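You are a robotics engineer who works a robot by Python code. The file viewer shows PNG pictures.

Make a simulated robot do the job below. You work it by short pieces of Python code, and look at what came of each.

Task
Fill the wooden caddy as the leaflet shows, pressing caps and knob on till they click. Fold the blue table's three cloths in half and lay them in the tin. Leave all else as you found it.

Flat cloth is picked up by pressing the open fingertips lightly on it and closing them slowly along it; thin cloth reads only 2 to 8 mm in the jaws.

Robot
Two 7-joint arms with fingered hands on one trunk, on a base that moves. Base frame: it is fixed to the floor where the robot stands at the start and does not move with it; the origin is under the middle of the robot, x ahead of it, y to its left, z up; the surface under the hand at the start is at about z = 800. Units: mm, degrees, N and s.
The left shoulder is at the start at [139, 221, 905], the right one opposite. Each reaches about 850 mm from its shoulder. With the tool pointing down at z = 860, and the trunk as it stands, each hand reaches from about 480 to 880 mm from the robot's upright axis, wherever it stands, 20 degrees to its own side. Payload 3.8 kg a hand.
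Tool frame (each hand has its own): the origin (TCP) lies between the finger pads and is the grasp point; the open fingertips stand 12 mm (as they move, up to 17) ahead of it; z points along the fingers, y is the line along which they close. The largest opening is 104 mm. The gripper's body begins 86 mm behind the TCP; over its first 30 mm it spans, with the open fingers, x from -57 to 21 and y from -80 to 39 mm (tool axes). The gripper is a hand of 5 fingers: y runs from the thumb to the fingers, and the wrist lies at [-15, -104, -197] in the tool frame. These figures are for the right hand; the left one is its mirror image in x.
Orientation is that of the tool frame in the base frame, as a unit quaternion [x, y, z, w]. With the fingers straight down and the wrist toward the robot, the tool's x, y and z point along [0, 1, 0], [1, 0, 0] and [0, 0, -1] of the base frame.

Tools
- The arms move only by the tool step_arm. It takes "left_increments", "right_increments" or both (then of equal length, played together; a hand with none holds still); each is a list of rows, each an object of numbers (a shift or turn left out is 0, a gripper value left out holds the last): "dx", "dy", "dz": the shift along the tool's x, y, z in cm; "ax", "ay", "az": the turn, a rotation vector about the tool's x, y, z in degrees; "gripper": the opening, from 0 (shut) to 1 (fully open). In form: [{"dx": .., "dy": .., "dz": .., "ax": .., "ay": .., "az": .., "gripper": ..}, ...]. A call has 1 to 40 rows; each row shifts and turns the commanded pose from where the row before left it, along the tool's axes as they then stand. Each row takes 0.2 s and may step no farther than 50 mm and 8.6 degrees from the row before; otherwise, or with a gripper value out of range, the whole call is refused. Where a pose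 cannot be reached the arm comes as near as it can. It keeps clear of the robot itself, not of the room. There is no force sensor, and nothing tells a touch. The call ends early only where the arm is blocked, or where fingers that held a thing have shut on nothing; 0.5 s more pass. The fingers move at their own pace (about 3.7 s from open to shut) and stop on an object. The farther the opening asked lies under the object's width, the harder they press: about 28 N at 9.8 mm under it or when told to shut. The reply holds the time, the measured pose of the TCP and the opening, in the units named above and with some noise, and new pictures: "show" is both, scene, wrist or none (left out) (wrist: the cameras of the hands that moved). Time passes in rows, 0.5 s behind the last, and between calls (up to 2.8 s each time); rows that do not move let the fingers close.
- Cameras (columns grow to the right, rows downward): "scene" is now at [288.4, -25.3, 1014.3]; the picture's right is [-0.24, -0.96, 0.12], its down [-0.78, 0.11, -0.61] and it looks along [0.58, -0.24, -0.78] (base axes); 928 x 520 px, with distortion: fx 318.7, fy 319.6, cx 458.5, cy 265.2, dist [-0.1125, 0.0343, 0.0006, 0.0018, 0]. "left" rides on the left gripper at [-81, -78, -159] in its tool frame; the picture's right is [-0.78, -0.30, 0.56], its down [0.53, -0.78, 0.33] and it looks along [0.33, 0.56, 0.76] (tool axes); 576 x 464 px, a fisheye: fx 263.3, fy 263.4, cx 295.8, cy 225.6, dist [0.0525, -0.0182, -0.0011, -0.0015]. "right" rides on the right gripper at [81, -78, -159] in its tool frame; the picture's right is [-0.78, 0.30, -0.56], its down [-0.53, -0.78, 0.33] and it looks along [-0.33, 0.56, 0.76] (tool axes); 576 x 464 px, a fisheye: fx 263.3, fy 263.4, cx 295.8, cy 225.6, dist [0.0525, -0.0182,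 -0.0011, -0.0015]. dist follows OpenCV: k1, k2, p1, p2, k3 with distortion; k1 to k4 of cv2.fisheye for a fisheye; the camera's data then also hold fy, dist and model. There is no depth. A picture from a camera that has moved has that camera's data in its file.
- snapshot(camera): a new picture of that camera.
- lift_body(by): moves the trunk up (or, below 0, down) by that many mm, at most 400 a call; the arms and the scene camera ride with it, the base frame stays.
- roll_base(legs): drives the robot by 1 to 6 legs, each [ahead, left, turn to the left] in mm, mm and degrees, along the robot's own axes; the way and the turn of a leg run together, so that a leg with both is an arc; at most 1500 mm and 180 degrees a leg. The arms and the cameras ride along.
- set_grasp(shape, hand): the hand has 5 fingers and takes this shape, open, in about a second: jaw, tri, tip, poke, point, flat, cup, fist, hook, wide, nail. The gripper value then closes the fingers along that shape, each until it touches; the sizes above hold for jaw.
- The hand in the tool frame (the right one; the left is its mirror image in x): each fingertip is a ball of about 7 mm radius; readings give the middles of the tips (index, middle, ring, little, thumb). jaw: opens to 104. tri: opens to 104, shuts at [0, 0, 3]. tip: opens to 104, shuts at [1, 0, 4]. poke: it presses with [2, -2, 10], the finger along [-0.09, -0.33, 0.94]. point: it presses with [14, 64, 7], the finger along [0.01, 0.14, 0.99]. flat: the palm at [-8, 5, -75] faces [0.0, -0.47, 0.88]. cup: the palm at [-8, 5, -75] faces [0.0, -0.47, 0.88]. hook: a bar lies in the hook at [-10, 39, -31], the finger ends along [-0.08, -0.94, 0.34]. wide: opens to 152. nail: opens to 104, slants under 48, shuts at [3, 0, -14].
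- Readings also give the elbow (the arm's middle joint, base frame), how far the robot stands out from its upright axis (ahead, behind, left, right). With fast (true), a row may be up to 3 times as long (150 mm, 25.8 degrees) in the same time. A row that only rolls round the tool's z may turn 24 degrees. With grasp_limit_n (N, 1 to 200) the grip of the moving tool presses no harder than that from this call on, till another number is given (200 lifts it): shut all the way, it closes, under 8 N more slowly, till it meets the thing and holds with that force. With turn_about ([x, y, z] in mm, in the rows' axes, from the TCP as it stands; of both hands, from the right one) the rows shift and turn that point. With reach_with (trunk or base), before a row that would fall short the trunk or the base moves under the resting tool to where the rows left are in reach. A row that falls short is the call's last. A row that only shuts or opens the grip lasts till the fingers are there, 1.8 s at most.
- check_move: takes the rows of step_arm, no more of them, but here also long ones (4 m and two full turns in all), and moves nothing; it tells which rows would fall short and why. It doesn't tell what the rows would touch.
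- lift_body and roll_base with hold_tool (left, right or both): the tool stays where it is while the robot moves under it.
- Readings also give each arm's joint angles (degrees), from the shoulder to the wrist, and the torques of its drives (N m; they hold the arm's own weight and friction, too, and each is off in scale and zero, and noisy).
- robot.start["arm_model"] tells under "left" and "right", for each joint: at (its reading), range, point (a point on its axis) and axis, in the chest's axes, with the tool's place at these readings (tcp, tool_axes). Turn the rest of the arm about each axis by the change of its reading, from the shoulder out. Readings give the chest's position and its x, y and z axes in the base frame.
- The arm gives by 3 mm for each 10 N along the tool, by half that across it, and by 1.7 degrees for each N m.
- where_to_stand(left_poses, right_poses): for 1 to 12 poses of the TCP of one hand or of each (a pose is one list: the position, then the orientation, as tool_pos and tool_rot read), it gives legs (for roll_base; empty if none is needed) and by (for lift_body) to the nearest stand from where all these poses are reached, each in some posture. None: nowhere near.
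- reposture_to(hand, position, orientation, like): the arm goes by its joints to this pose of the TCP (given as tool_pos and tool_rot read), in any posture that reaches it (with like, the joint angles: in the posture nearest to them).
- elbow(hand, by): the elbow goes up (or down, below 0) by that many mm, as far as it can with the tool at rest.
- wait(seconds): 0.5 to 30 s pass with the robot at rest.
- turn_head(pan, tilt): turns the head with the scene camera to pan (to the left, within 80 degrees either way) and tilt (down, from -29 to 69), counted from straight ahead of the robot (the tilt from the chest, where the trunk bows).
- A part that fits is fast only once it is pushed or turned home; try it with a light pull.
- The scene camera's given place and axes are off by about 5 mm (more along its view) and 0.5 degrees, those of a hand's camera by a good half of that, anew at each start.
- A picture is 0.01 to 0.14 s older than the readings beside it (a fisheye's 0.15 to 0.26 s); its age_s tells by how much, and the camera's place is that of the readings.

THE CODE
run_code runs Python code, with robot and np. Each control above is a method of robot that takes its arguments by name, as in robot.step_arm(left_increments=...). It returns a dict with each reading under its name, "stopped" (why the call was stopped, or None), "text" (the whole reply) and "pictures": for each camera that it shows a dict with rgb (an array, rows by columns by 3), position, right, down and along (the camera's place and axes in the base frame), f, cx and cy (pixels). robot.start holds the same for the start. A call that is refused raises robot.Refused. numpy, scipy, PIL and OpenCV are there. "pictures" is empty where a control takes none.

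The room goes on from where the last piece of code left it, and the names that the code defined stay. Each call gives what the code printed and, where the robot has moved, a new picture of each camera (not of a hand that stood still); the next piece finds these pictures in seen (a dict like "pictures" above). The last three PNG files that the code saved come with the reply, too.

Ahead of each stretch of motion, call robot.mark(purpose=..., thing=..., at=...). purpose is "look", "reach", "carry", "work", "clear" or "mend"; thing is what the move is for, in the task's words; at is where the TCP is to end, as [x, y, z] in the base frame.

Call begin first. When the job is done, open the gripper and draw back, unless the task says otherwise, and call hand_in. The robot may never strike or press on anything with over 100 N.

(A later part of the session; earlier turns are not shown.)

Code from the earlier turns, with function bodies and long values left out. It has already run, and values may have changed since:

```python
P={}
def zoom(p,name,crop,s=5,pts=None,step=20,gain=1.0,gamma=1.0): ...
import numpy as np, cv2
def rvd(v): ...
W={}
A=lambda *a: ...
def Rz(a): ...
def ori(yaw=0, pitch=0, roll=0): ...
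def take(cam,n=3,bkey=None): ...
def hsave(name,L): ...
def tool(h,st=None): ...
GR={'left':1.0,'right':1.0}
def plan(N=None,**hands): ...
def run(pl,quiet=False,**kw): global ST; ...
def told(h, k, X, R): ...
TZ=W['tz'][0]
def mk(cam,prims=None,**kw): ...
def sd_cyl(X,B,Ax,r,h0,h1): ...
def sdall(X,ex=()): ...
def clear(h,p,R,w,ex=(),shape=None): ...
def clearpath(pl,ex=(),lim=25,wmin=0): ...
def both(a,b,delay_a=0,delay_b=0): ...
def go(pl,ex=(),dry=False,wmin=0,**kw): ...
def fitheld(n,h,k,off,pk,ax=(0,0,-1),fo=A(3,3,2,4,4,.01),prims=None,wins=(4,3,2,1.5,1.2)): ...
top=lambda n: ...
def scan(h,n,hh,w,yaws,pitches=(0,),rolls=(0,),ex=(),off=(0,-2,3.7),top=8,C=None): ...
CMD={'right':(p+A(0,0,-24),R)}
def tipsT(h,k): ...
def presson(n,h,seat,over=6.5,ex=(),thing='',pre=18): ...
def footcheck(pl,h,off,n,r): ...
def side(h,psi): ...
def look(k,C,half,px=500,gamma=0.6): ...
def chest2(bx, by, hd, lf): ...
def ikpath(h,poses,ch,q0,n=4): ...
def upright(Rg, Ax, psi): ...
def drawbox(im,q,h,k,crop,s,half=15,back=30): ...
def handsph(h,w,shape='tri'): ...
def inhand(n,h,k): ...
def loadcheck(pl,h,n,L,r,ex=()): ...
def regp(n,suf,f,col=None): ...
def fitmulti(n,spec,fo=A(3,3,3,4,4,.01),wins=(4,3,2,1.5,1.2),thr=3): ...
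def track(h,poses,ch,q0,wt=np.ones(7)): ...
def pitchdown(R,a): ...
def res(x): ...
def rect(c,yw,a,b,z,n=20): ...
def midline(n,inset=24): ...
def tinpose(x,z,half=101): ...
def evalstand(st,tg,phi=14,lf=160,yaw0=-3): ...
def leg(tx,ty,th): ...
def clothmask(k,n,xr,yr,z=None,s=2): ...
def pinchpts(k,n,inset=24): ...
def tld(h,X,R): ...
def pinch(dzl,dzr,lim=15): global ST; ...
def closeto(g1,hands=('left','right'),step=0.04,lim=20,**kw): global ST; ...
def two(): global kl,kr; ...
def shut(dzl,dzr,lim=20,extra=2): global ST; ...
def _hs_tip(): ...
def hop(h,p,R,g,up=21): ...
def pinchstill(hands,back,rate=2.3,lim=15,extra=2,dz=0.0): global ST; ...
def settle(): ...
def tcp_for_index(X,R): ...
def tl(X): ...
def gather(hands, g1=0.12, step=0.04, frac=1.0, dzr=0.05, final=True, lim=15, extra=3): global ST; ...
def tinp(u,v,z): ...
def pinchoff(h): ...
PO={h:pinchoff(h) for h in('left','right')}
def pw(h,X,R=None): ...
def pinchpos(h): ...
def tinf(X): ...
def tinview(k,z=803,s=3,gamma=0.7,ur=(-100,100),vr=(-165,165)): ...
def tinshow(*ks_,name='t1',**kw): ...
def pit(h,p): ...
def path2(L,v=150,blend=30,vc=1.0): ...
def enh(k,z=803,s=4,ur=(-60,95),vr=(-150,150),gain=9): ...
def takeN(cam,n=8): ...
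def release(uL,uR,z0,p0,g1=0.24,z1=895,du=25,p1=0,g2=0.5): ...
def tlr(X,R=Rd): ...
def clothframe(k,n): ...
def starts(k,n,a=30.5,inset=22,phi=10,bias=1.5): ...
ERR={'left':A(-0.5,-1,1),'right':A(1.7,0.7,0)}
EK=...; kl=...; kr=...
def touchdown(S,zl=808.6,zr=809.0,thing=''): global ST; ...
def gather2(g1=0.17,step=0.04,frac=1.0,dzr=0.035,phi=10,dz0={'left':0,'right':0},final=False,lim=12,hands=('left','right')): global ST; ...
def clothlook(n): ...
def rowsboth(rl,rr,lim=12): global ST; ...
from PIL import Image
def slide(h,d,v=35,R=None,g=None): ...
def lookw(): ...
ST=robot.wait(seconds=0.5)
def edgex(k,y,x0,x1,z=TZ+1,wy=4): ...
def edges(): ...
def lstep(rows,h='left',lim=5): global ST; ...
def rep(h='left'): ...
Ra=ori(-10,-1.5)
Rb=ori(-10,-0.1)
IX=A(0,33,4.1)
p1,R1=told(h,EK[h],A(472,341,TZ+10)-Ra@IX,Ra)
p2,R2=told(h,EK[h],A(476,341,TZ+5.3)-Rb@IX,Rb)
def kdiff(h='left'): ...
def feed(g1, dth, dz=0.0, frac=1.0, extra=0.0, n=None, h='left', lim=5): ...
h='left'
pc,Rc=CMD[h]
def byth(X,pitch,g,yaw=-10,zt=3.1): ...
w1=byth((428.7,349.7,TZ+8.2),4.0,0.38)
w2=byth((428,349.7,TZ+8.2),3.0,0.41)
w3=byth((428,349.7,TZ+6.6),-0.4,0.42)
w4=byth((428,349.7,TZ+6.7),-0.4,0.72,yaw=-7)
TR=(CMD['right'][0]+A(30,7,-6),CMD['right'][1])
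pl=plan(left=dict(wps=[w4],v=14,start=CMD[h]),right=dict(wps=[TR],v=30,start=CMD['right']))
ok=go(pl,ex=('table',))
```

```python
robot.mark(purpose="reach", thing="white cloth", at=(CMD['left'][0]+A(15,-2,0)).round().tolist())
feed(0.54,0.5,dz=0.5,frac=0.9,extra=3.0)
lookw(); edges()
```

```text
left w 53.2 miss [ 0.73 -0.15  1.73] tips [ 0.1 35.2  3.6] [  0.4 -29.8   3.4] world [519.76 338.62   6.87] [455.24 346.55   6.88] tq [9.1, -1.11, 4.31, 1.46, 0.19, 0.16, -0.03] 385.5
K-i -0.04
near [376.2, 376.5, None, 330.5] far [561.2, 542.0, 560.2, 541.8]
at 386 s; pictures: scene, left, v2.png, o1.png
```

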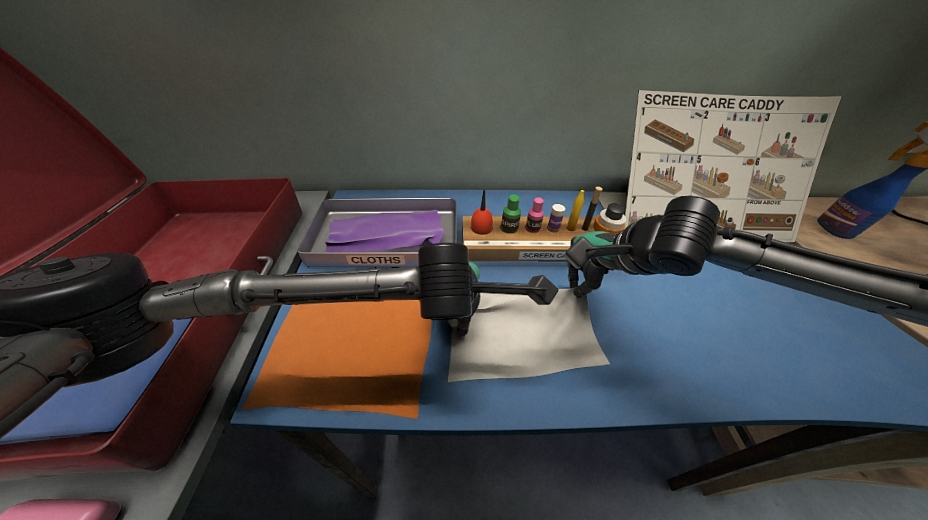

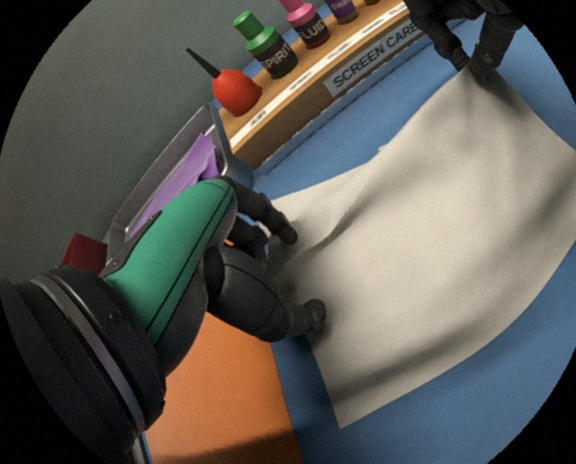

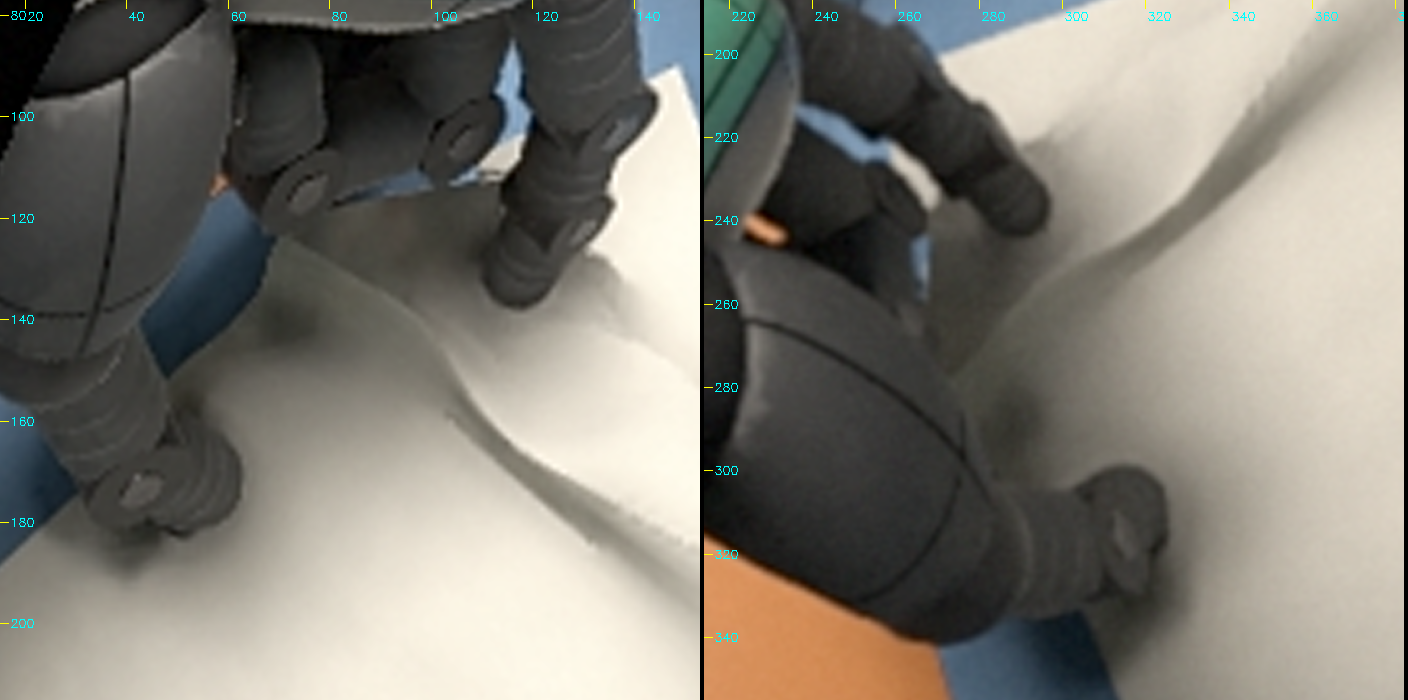

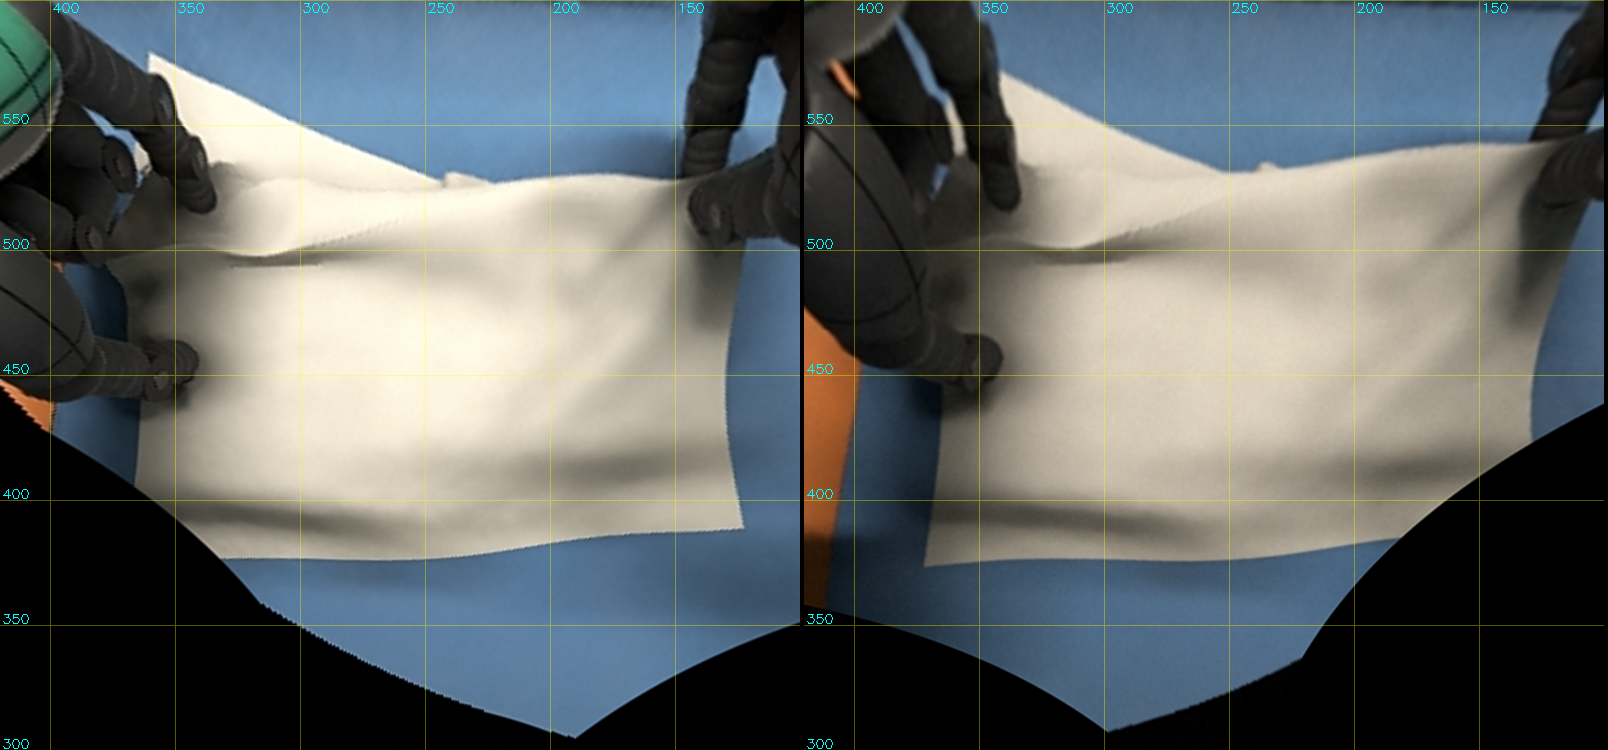

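```python
feed(0.36,-0.3,dz=-0.2,frac=0.8,extra=0.0)
lookw(); edges()
```

```text
left w 32.2 miss [ 0.77 -0.05  1.08] tips [ 0.1 24.1  3.7] [  0.5 -18.9   2. ] world [516.12 339.14   6.36] [473.47 344.59   8.06] tq [9.46, -0.87, 4.61, 1.62, 0.07, 0.08, 0.0] 387.4
K-i 1.71
near [343.0, 312.8, None, 343.0] far [559.8, 541.5, 559.5, 541.2]
at 388 s; pictures: scene, left, v2.png, o1.png
```

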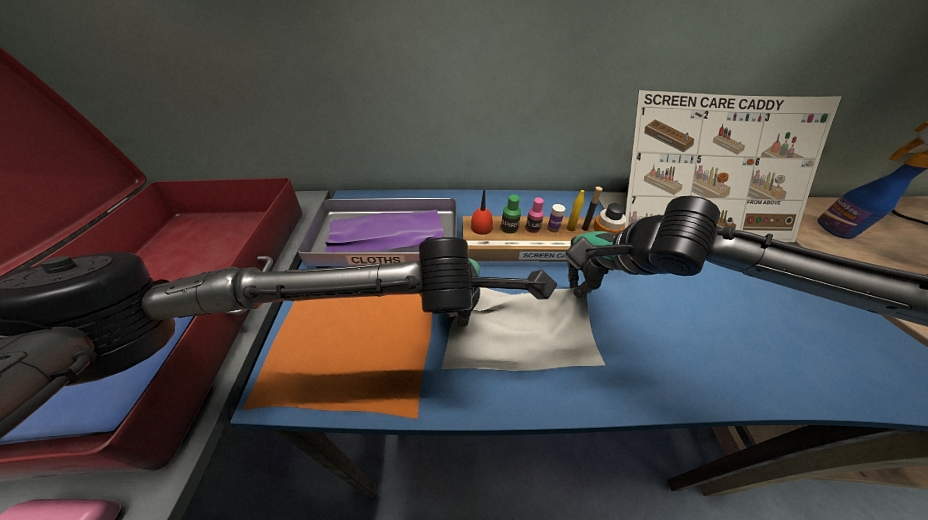

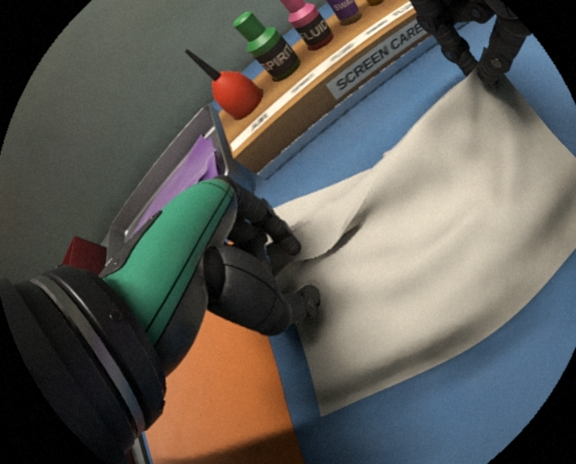

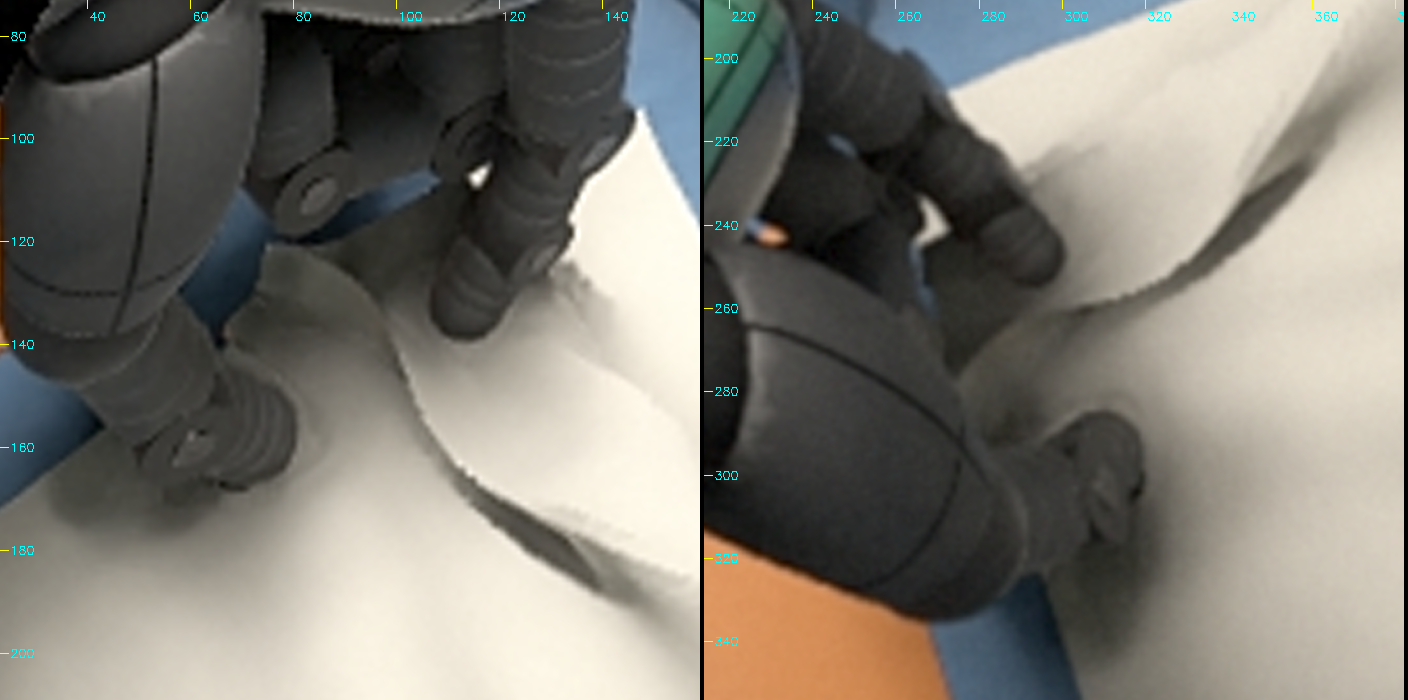

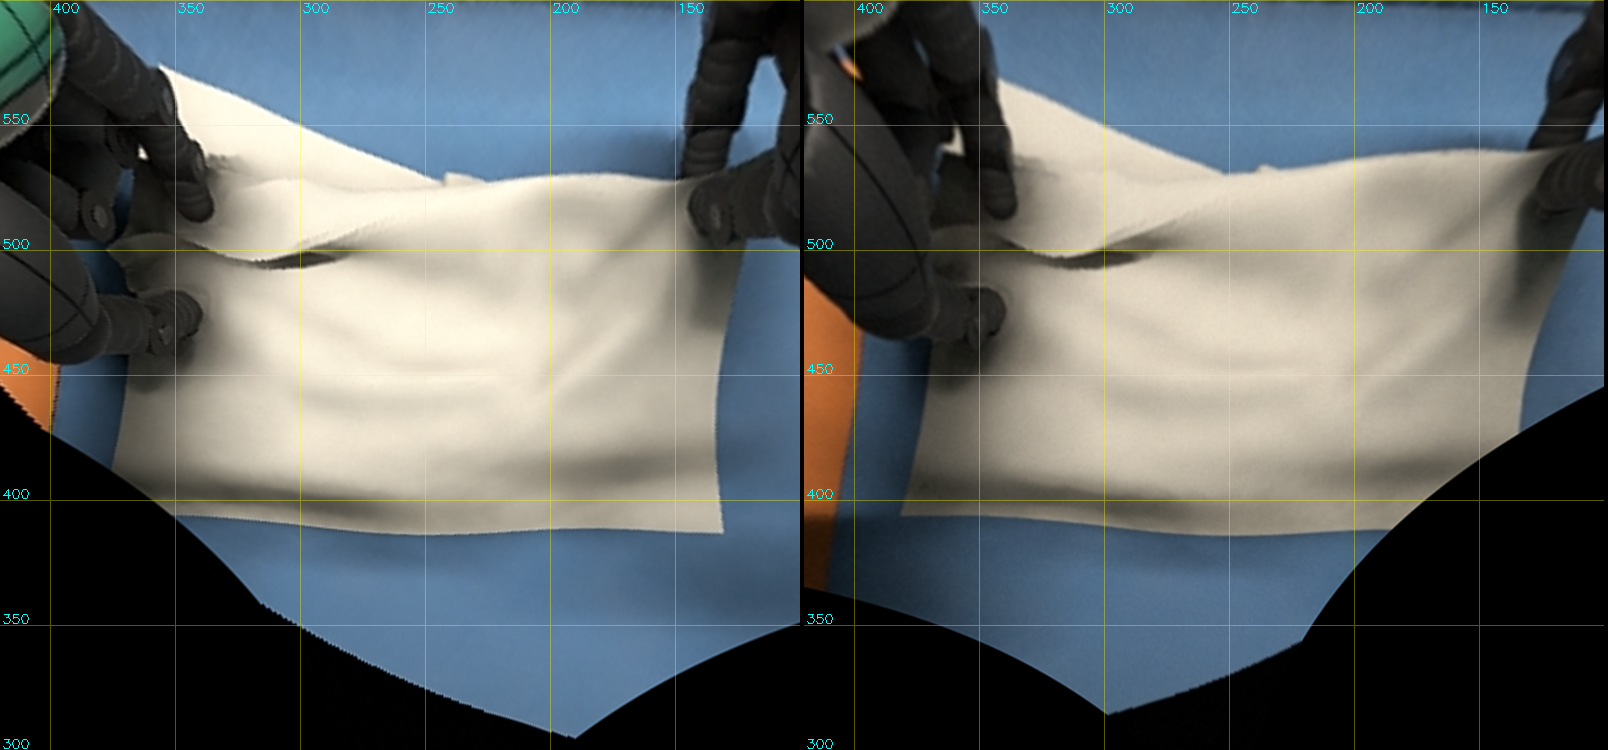

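```python
feed(0.2,1.1,dz=0.1,frac=0.6,extra=0.0)
lookw(); edges()
```

```text
left w 21.3 miss [-0.74 -0.26  1.08] tips [-1.2 14.   2.2] [ -0.4 -12.8   2.1] world [509.39 338.19   7.55] [482.88 342.21   7.31] tq [10.13, 1.26, 5.27, 0.83, -0.87, 0.18, 0.03] 389.2
K-i -0.49
near [349.0, 318.8, None, 344.0] far [560.2, 541.8, 559.5, 541.2]
at 390 s; pictures: scene, left, v2.png, o1.png
```

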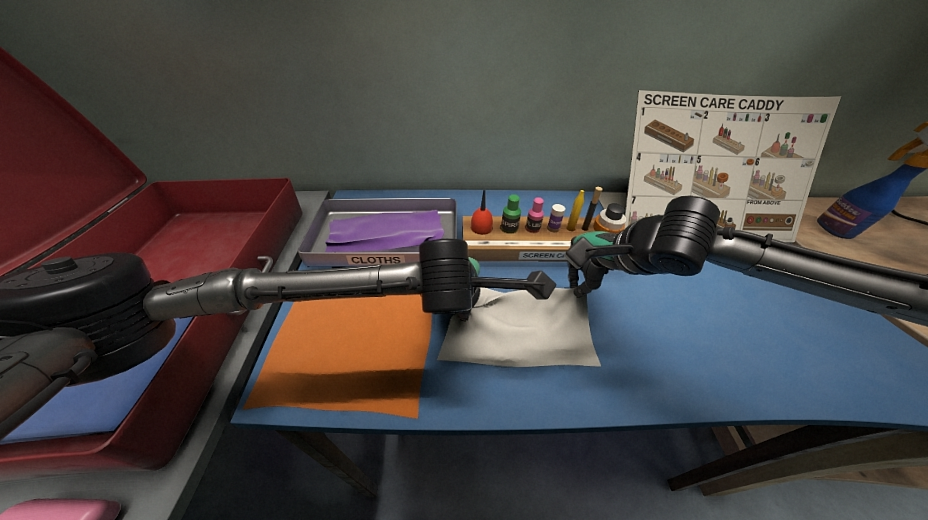

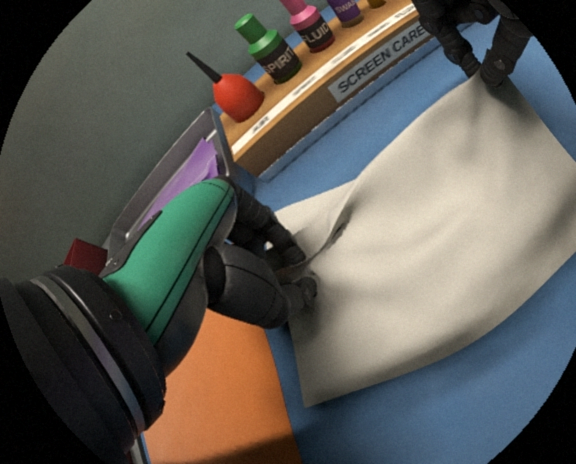

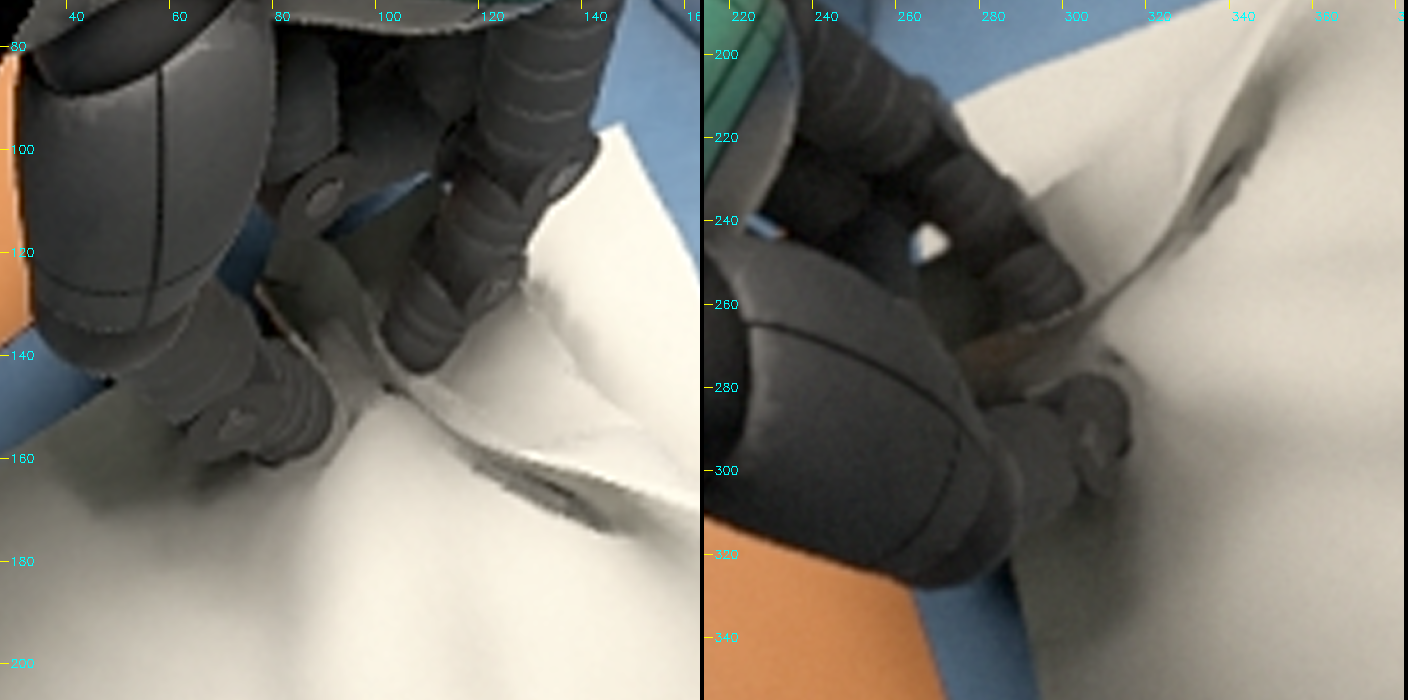

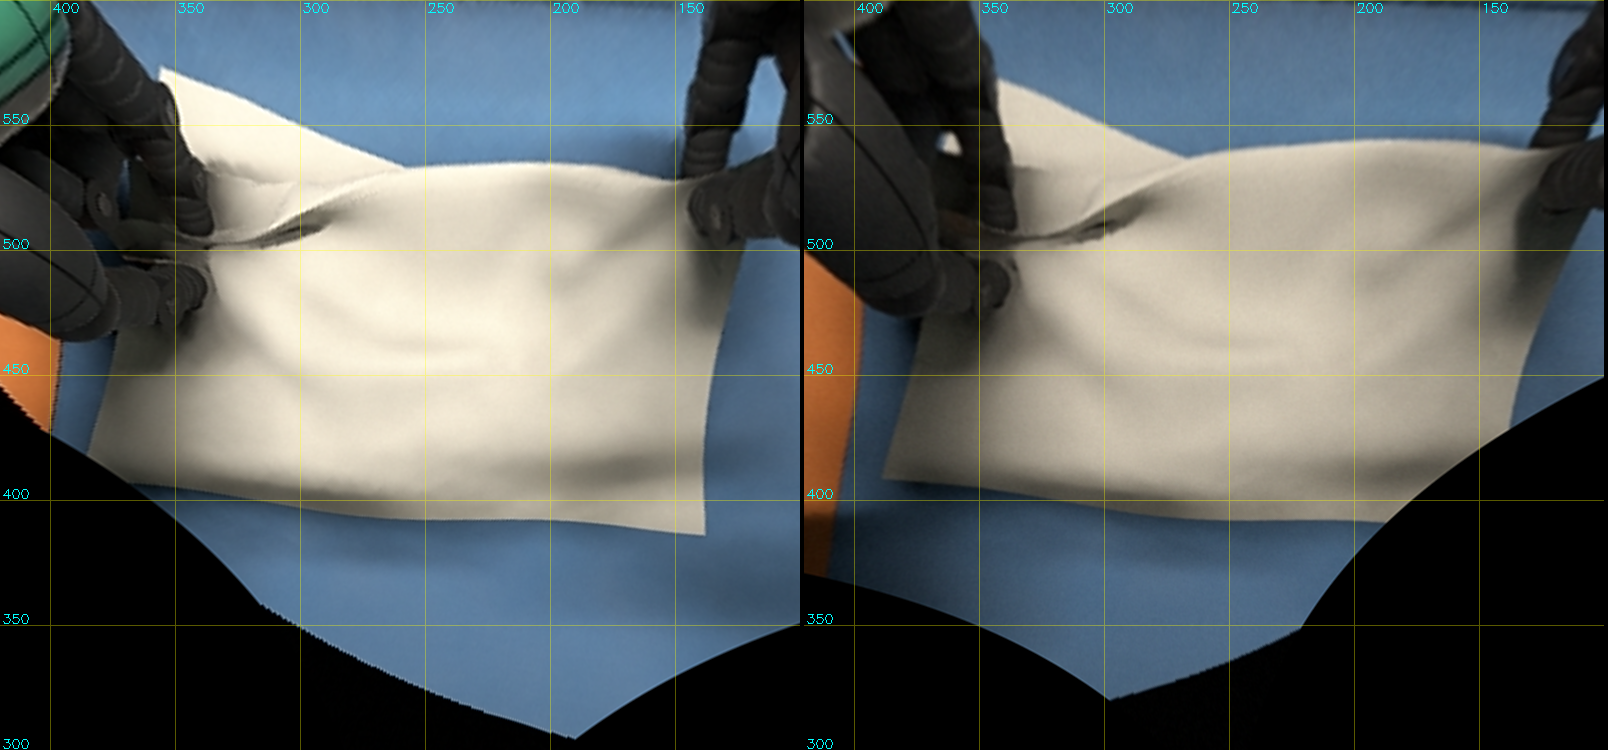

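```python
lstep([{'gripper':0.165,'ax':0.8,'dz':0.0001,'dy':0.05},{'gripper':0.125,'dz':0.0001,'dy':0.05},{'gripper':0.0,'dz':-0.02}]+[{'dz':0.0001}]*4,lim=12)
T=np.array(ST['left_fingertips']); gap=np.linalg.norm(T[0]-T[4]); print('gap',gap)
robot.mark(purpose="carry", thing="white cloth", at=(CMD['left'][0]+A(0,4,34)).round().tolist())
slide('left',(0,4,34),v=40)
T=np.array(ST['left_fingertips']); print('gap',np.linalg.norm(T[0]-T[4]),ST['left_width'])
lookw()
```

```text
left w 10.1 miss [0.17 0.46 0.88] tips [-1.5  9.5  3.1] [-1.2 -6.8  1.9] world [506.74 339.09   6.46] [490.59 341.3    7.65] tq [9.94, -0.45, 4.99, 1.29, -0.32, 0.26, 0.0] 391.9
gap 16.346865142895137
  left 7 rows; near: {}
  hand-hand (56, 4)
  left miss [ 0.37  0.16 -0.12] [0.18 0.03 0.1 ]
  left [499.1 346.1 843.6] w 9.8 q [84.9, 28.3, -85.6, 113.9, 39.0, -86.6, 80.3] elb [350.0, 698.1, 1033.0]
  t 393.8 stopped None chest [37.0, 376.1, 1112.5]
[[-1.5, 9.5, 3.1], [-1.2, -6.8, 1.9]]
gap 16.346865142895137 9.8
at 394 s; pictures: scene, left, v2.png, o1.png
```

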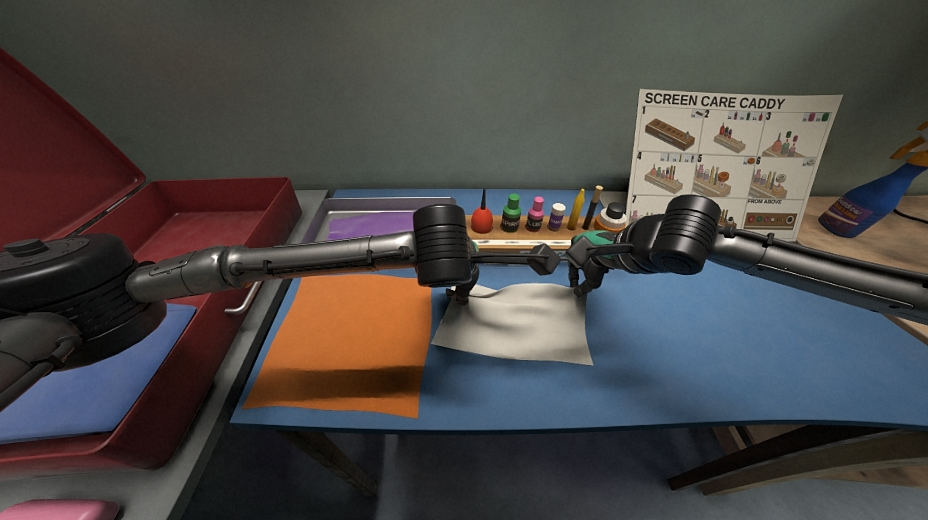

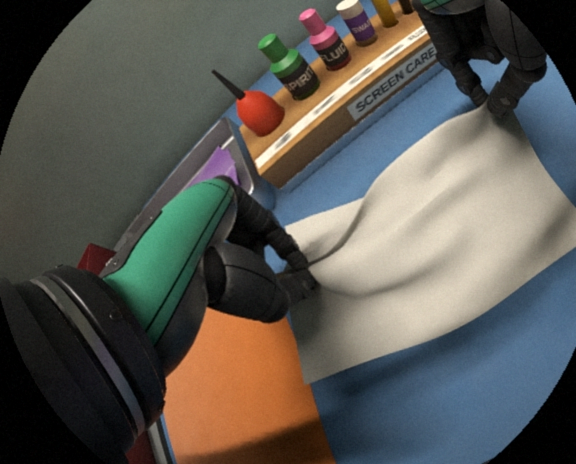

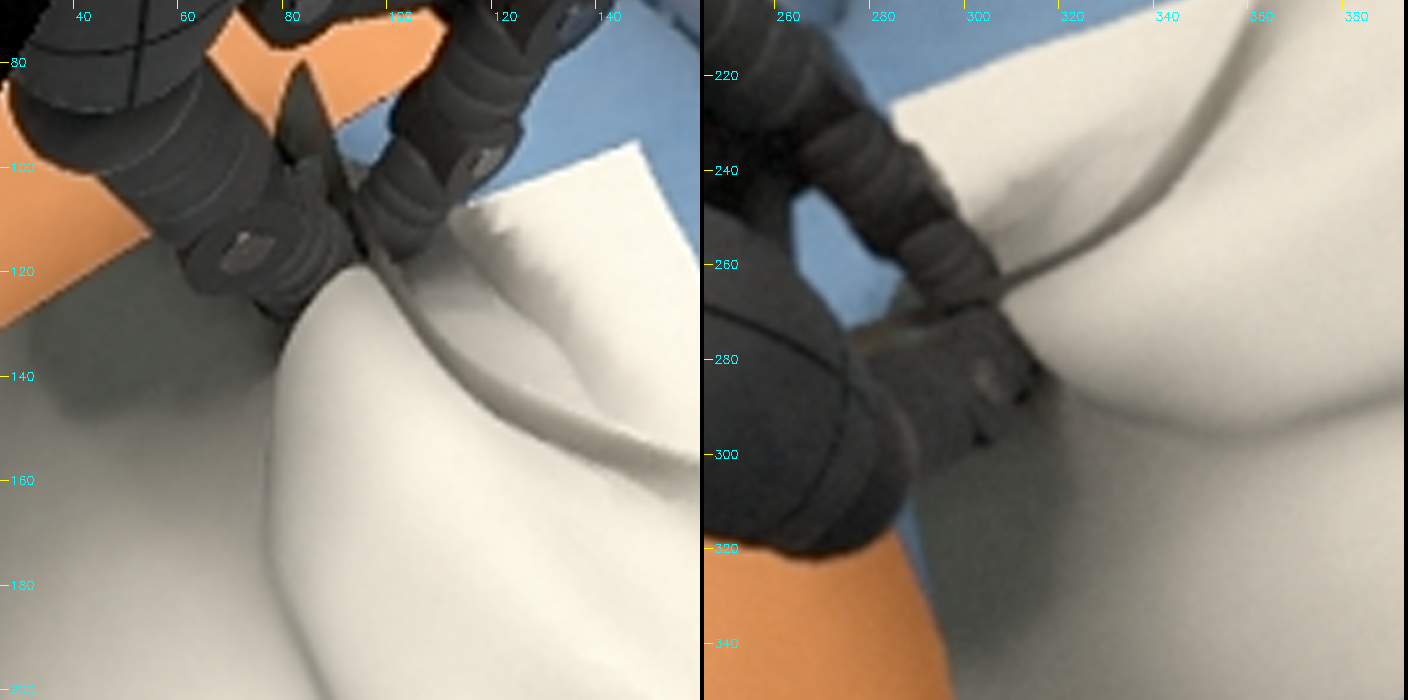

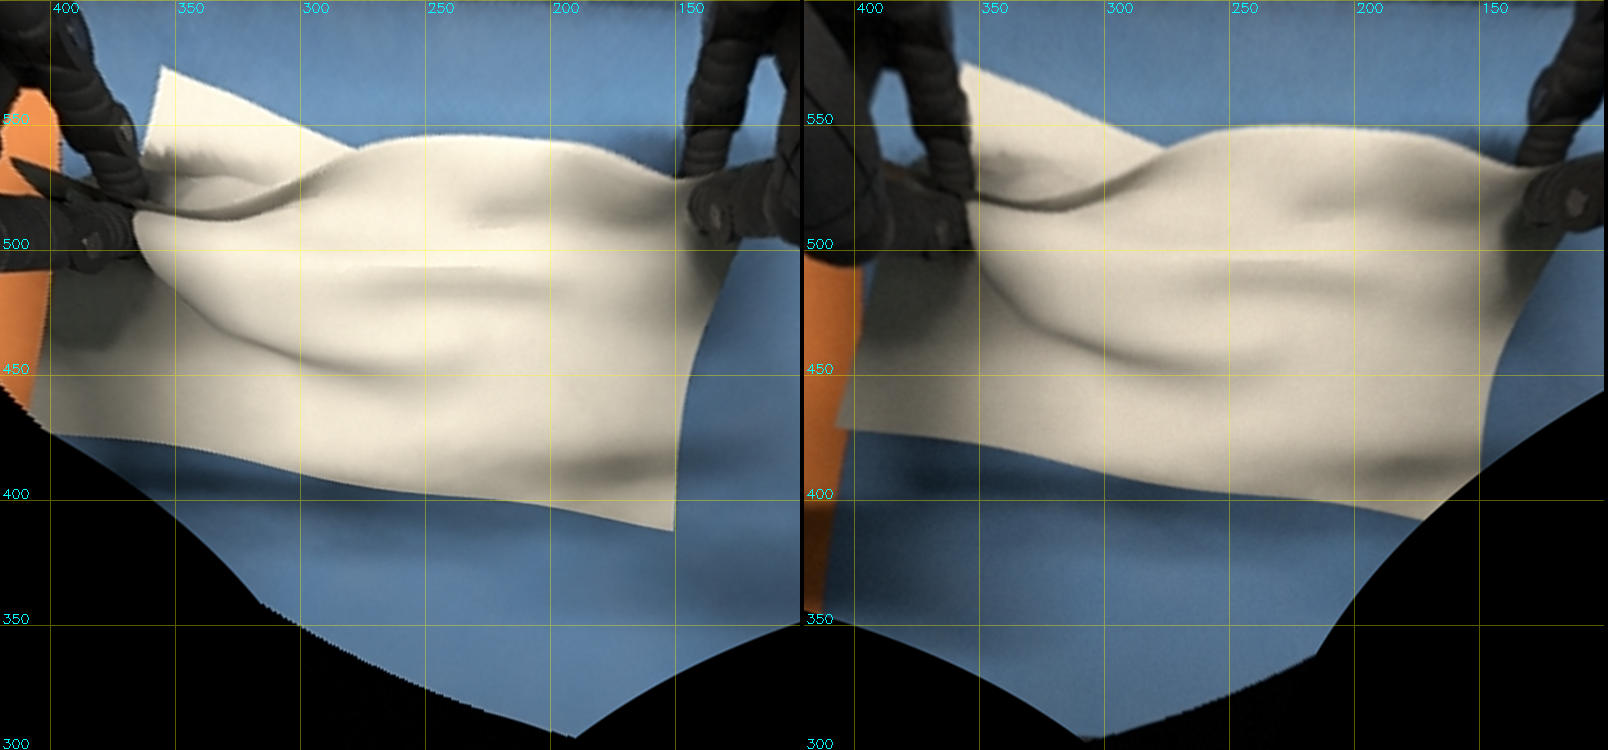

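```python
for h in('left','right'):
    PO[h]=pinchoff(h)
RH0={'left':ori(-10,0),'right':ori(6.7,0)}; RH=dict(RH0)
ERR['left']=A(0,-1.5,1.4); ERR['right']=A(1.5,1.0,0.1)
XL,XR=pinchpos('left'),pinchpos('right'); print(XL,XR,np.linalg.norm(XL-XR))
D=196
mid=(XL+XR)/2
def both(C,yaw=-2.2,p=0):
    e=Rz(yaw)@A(0,D/2,0); return [(pw(h,A(*C)+s*e,pit(h,p)),pit(h,p)) for h,s in(('left',1),('right',-1))]
L=[both((mid[0]-2,mid[1]+2,895),0),both((mid[0]+8,mid[1]+10,958),0),both(tinp(-165,1,966),-2.2,6)]
pl=plan(left=dict(wps=[l[0] for l in L],v=[90,110,150],blend=[20,30],start=CMD['left']),right=dict(wps=[l[1] for l in L],v=[90,110,150],blend=[20,30],start=CMD['right']))
robot.mark(purpose="carry", thing="white cloth", at=L[-1][1][0].round().tolist())
ok=go(pl,ex=('table',),dry=True); print(ok)
if ok:
    ok=run(pl); CMD['left'],CMD['right']=L[-1] if ok else (tool('left'),tool('right'))
    for h in('left','right'):
        T=np.array(ST[h+'_fingertips']); print(h,np.linalg.norm(T[0]-T[4]).round(1),ST[h+'_width'])
    settle(); two(); ks=take('scene')
    hsave('raw',[np.array(Image.fromarray(P[k]['rgb']).resize((864,696))) for k in (kl,kr)])
    zoom(P[ks],'z2',(200,120,600,420),s=3.2,gamma=0.8)
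```

```text
[500.51 341.56 839.85] [503.3  154.96 841.32] 186.624241484774
  left 17 rows; near: {}
  right 17 rows; near: {}
  hand-hand (56, 0)
True
  left miss [ 0.11  0.26 -1.07] [-0.18  0.26 -0.16]
  right miss [-0.31 -0.16  0.43] [-0.07 -0.03  0.04]
  left [537.  609.2 968.5] w 9.8 q [86.5, 77.1, -65.9, 125.0, 65.0, -67.7, 42.6] elb [186.0, 870.9, 1095.0]
  right [525.8 407.6 968.5] w 8.0 q [100.7, 22.1, -82.0, 109.1, 50.4, -88.3, 75.6] elb [345.1, 59.9, 1109.9]
  t 397.7 stopped None chest [36.4, 376.5, 1113.5]
left 16.3 9.8
right 13.7 8.0
at 398 s; pictures: scene, right, left, raw.png, z2.png
```

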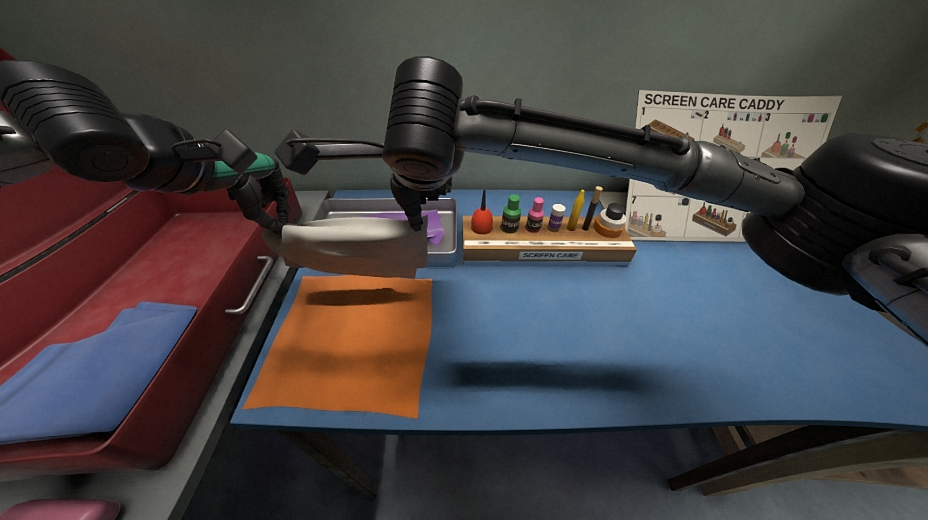

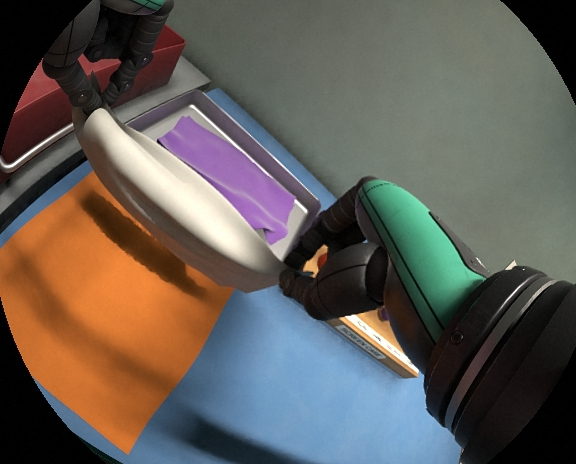

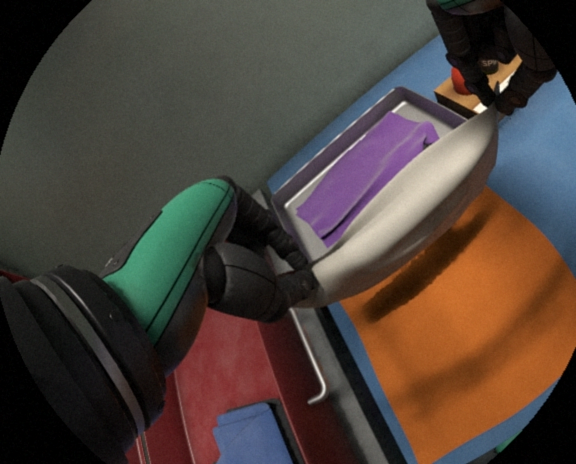

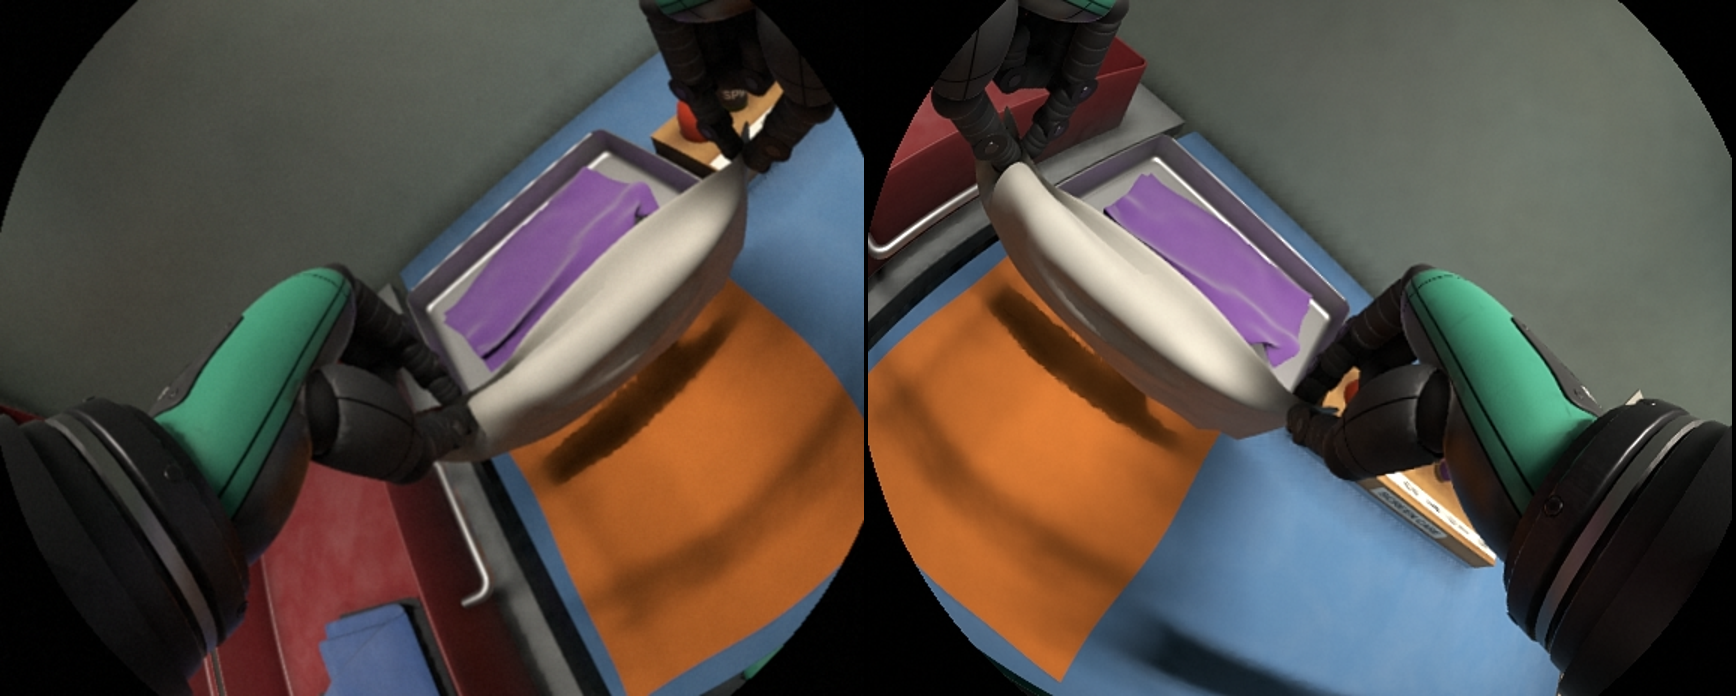

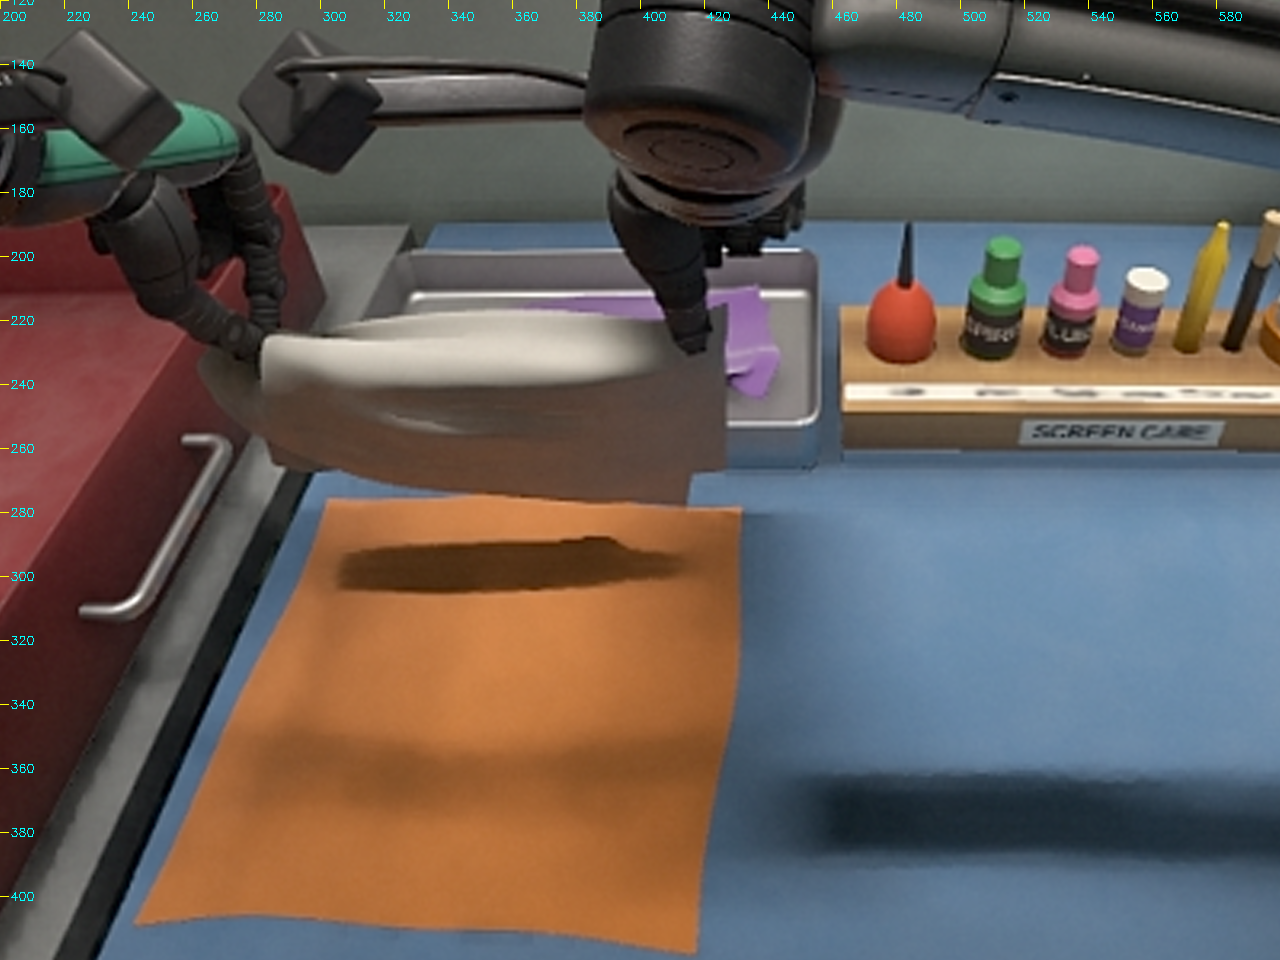

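```python
ks=mk('scene'); kr=mk('right'); kl=mk('left')
for k in(ks,kr,kl): print(k,W['e_'+k])
a=zoom(P[kr],None,(170,200,310,310),s=6,step=10,gamma=0.7); b=zoom(P[kl],None,(260,240,400,350),s=6,step=10,gamma=0.6)
hsave('z1',[a,b])
a=zoom(P[kr],None,(40,60,180,220),s=5,step=10,gamma=0.7); b=zoom(P[kl],None,(400,80,540,240),s=5,step=10,gamma=0.6)
hsave('z3',[a,b])
zoom(P[ks],'z2',(240,195,450,295),s=7,step=10,gamma=0.7)
print(pinchpos('left'),pinchpos('right'))
```

```text
S267 e [-0.33  0.18  0.31  0.01  0.01  0.  ] {'S267': (368, 0.11)} sd [0.29 0.3  0.39 0.02 0.04 0.02]
R268 e [ 0.54  2.18  0.72  0.04 -0.15  0.02] {'R268': (128, 0.09)} sd [1.01 0.4  0.35 0.12 0.25 0.1 ]
L269 e [-1.5  -2.06  0.58 -0.08 -0.18 -0.11] {'L269': (82, 0.1)} sd [0.63 0.86 0.69 0.24 0.16 0.08]
S267 [-0.33  0.18  0.31  0.01  0.01  0.  ]
R268 [ 0.54  2.18  0.72  0.04 -0.15  0.02]
L269 [-1.5  -2.06  0.58 -0.08 -0.18 -0.11]
[538.7  604.5  964.93] [530.79 408.24 966.43]
at 398 s; pictures: z1.png, z3.png, z2.png
```

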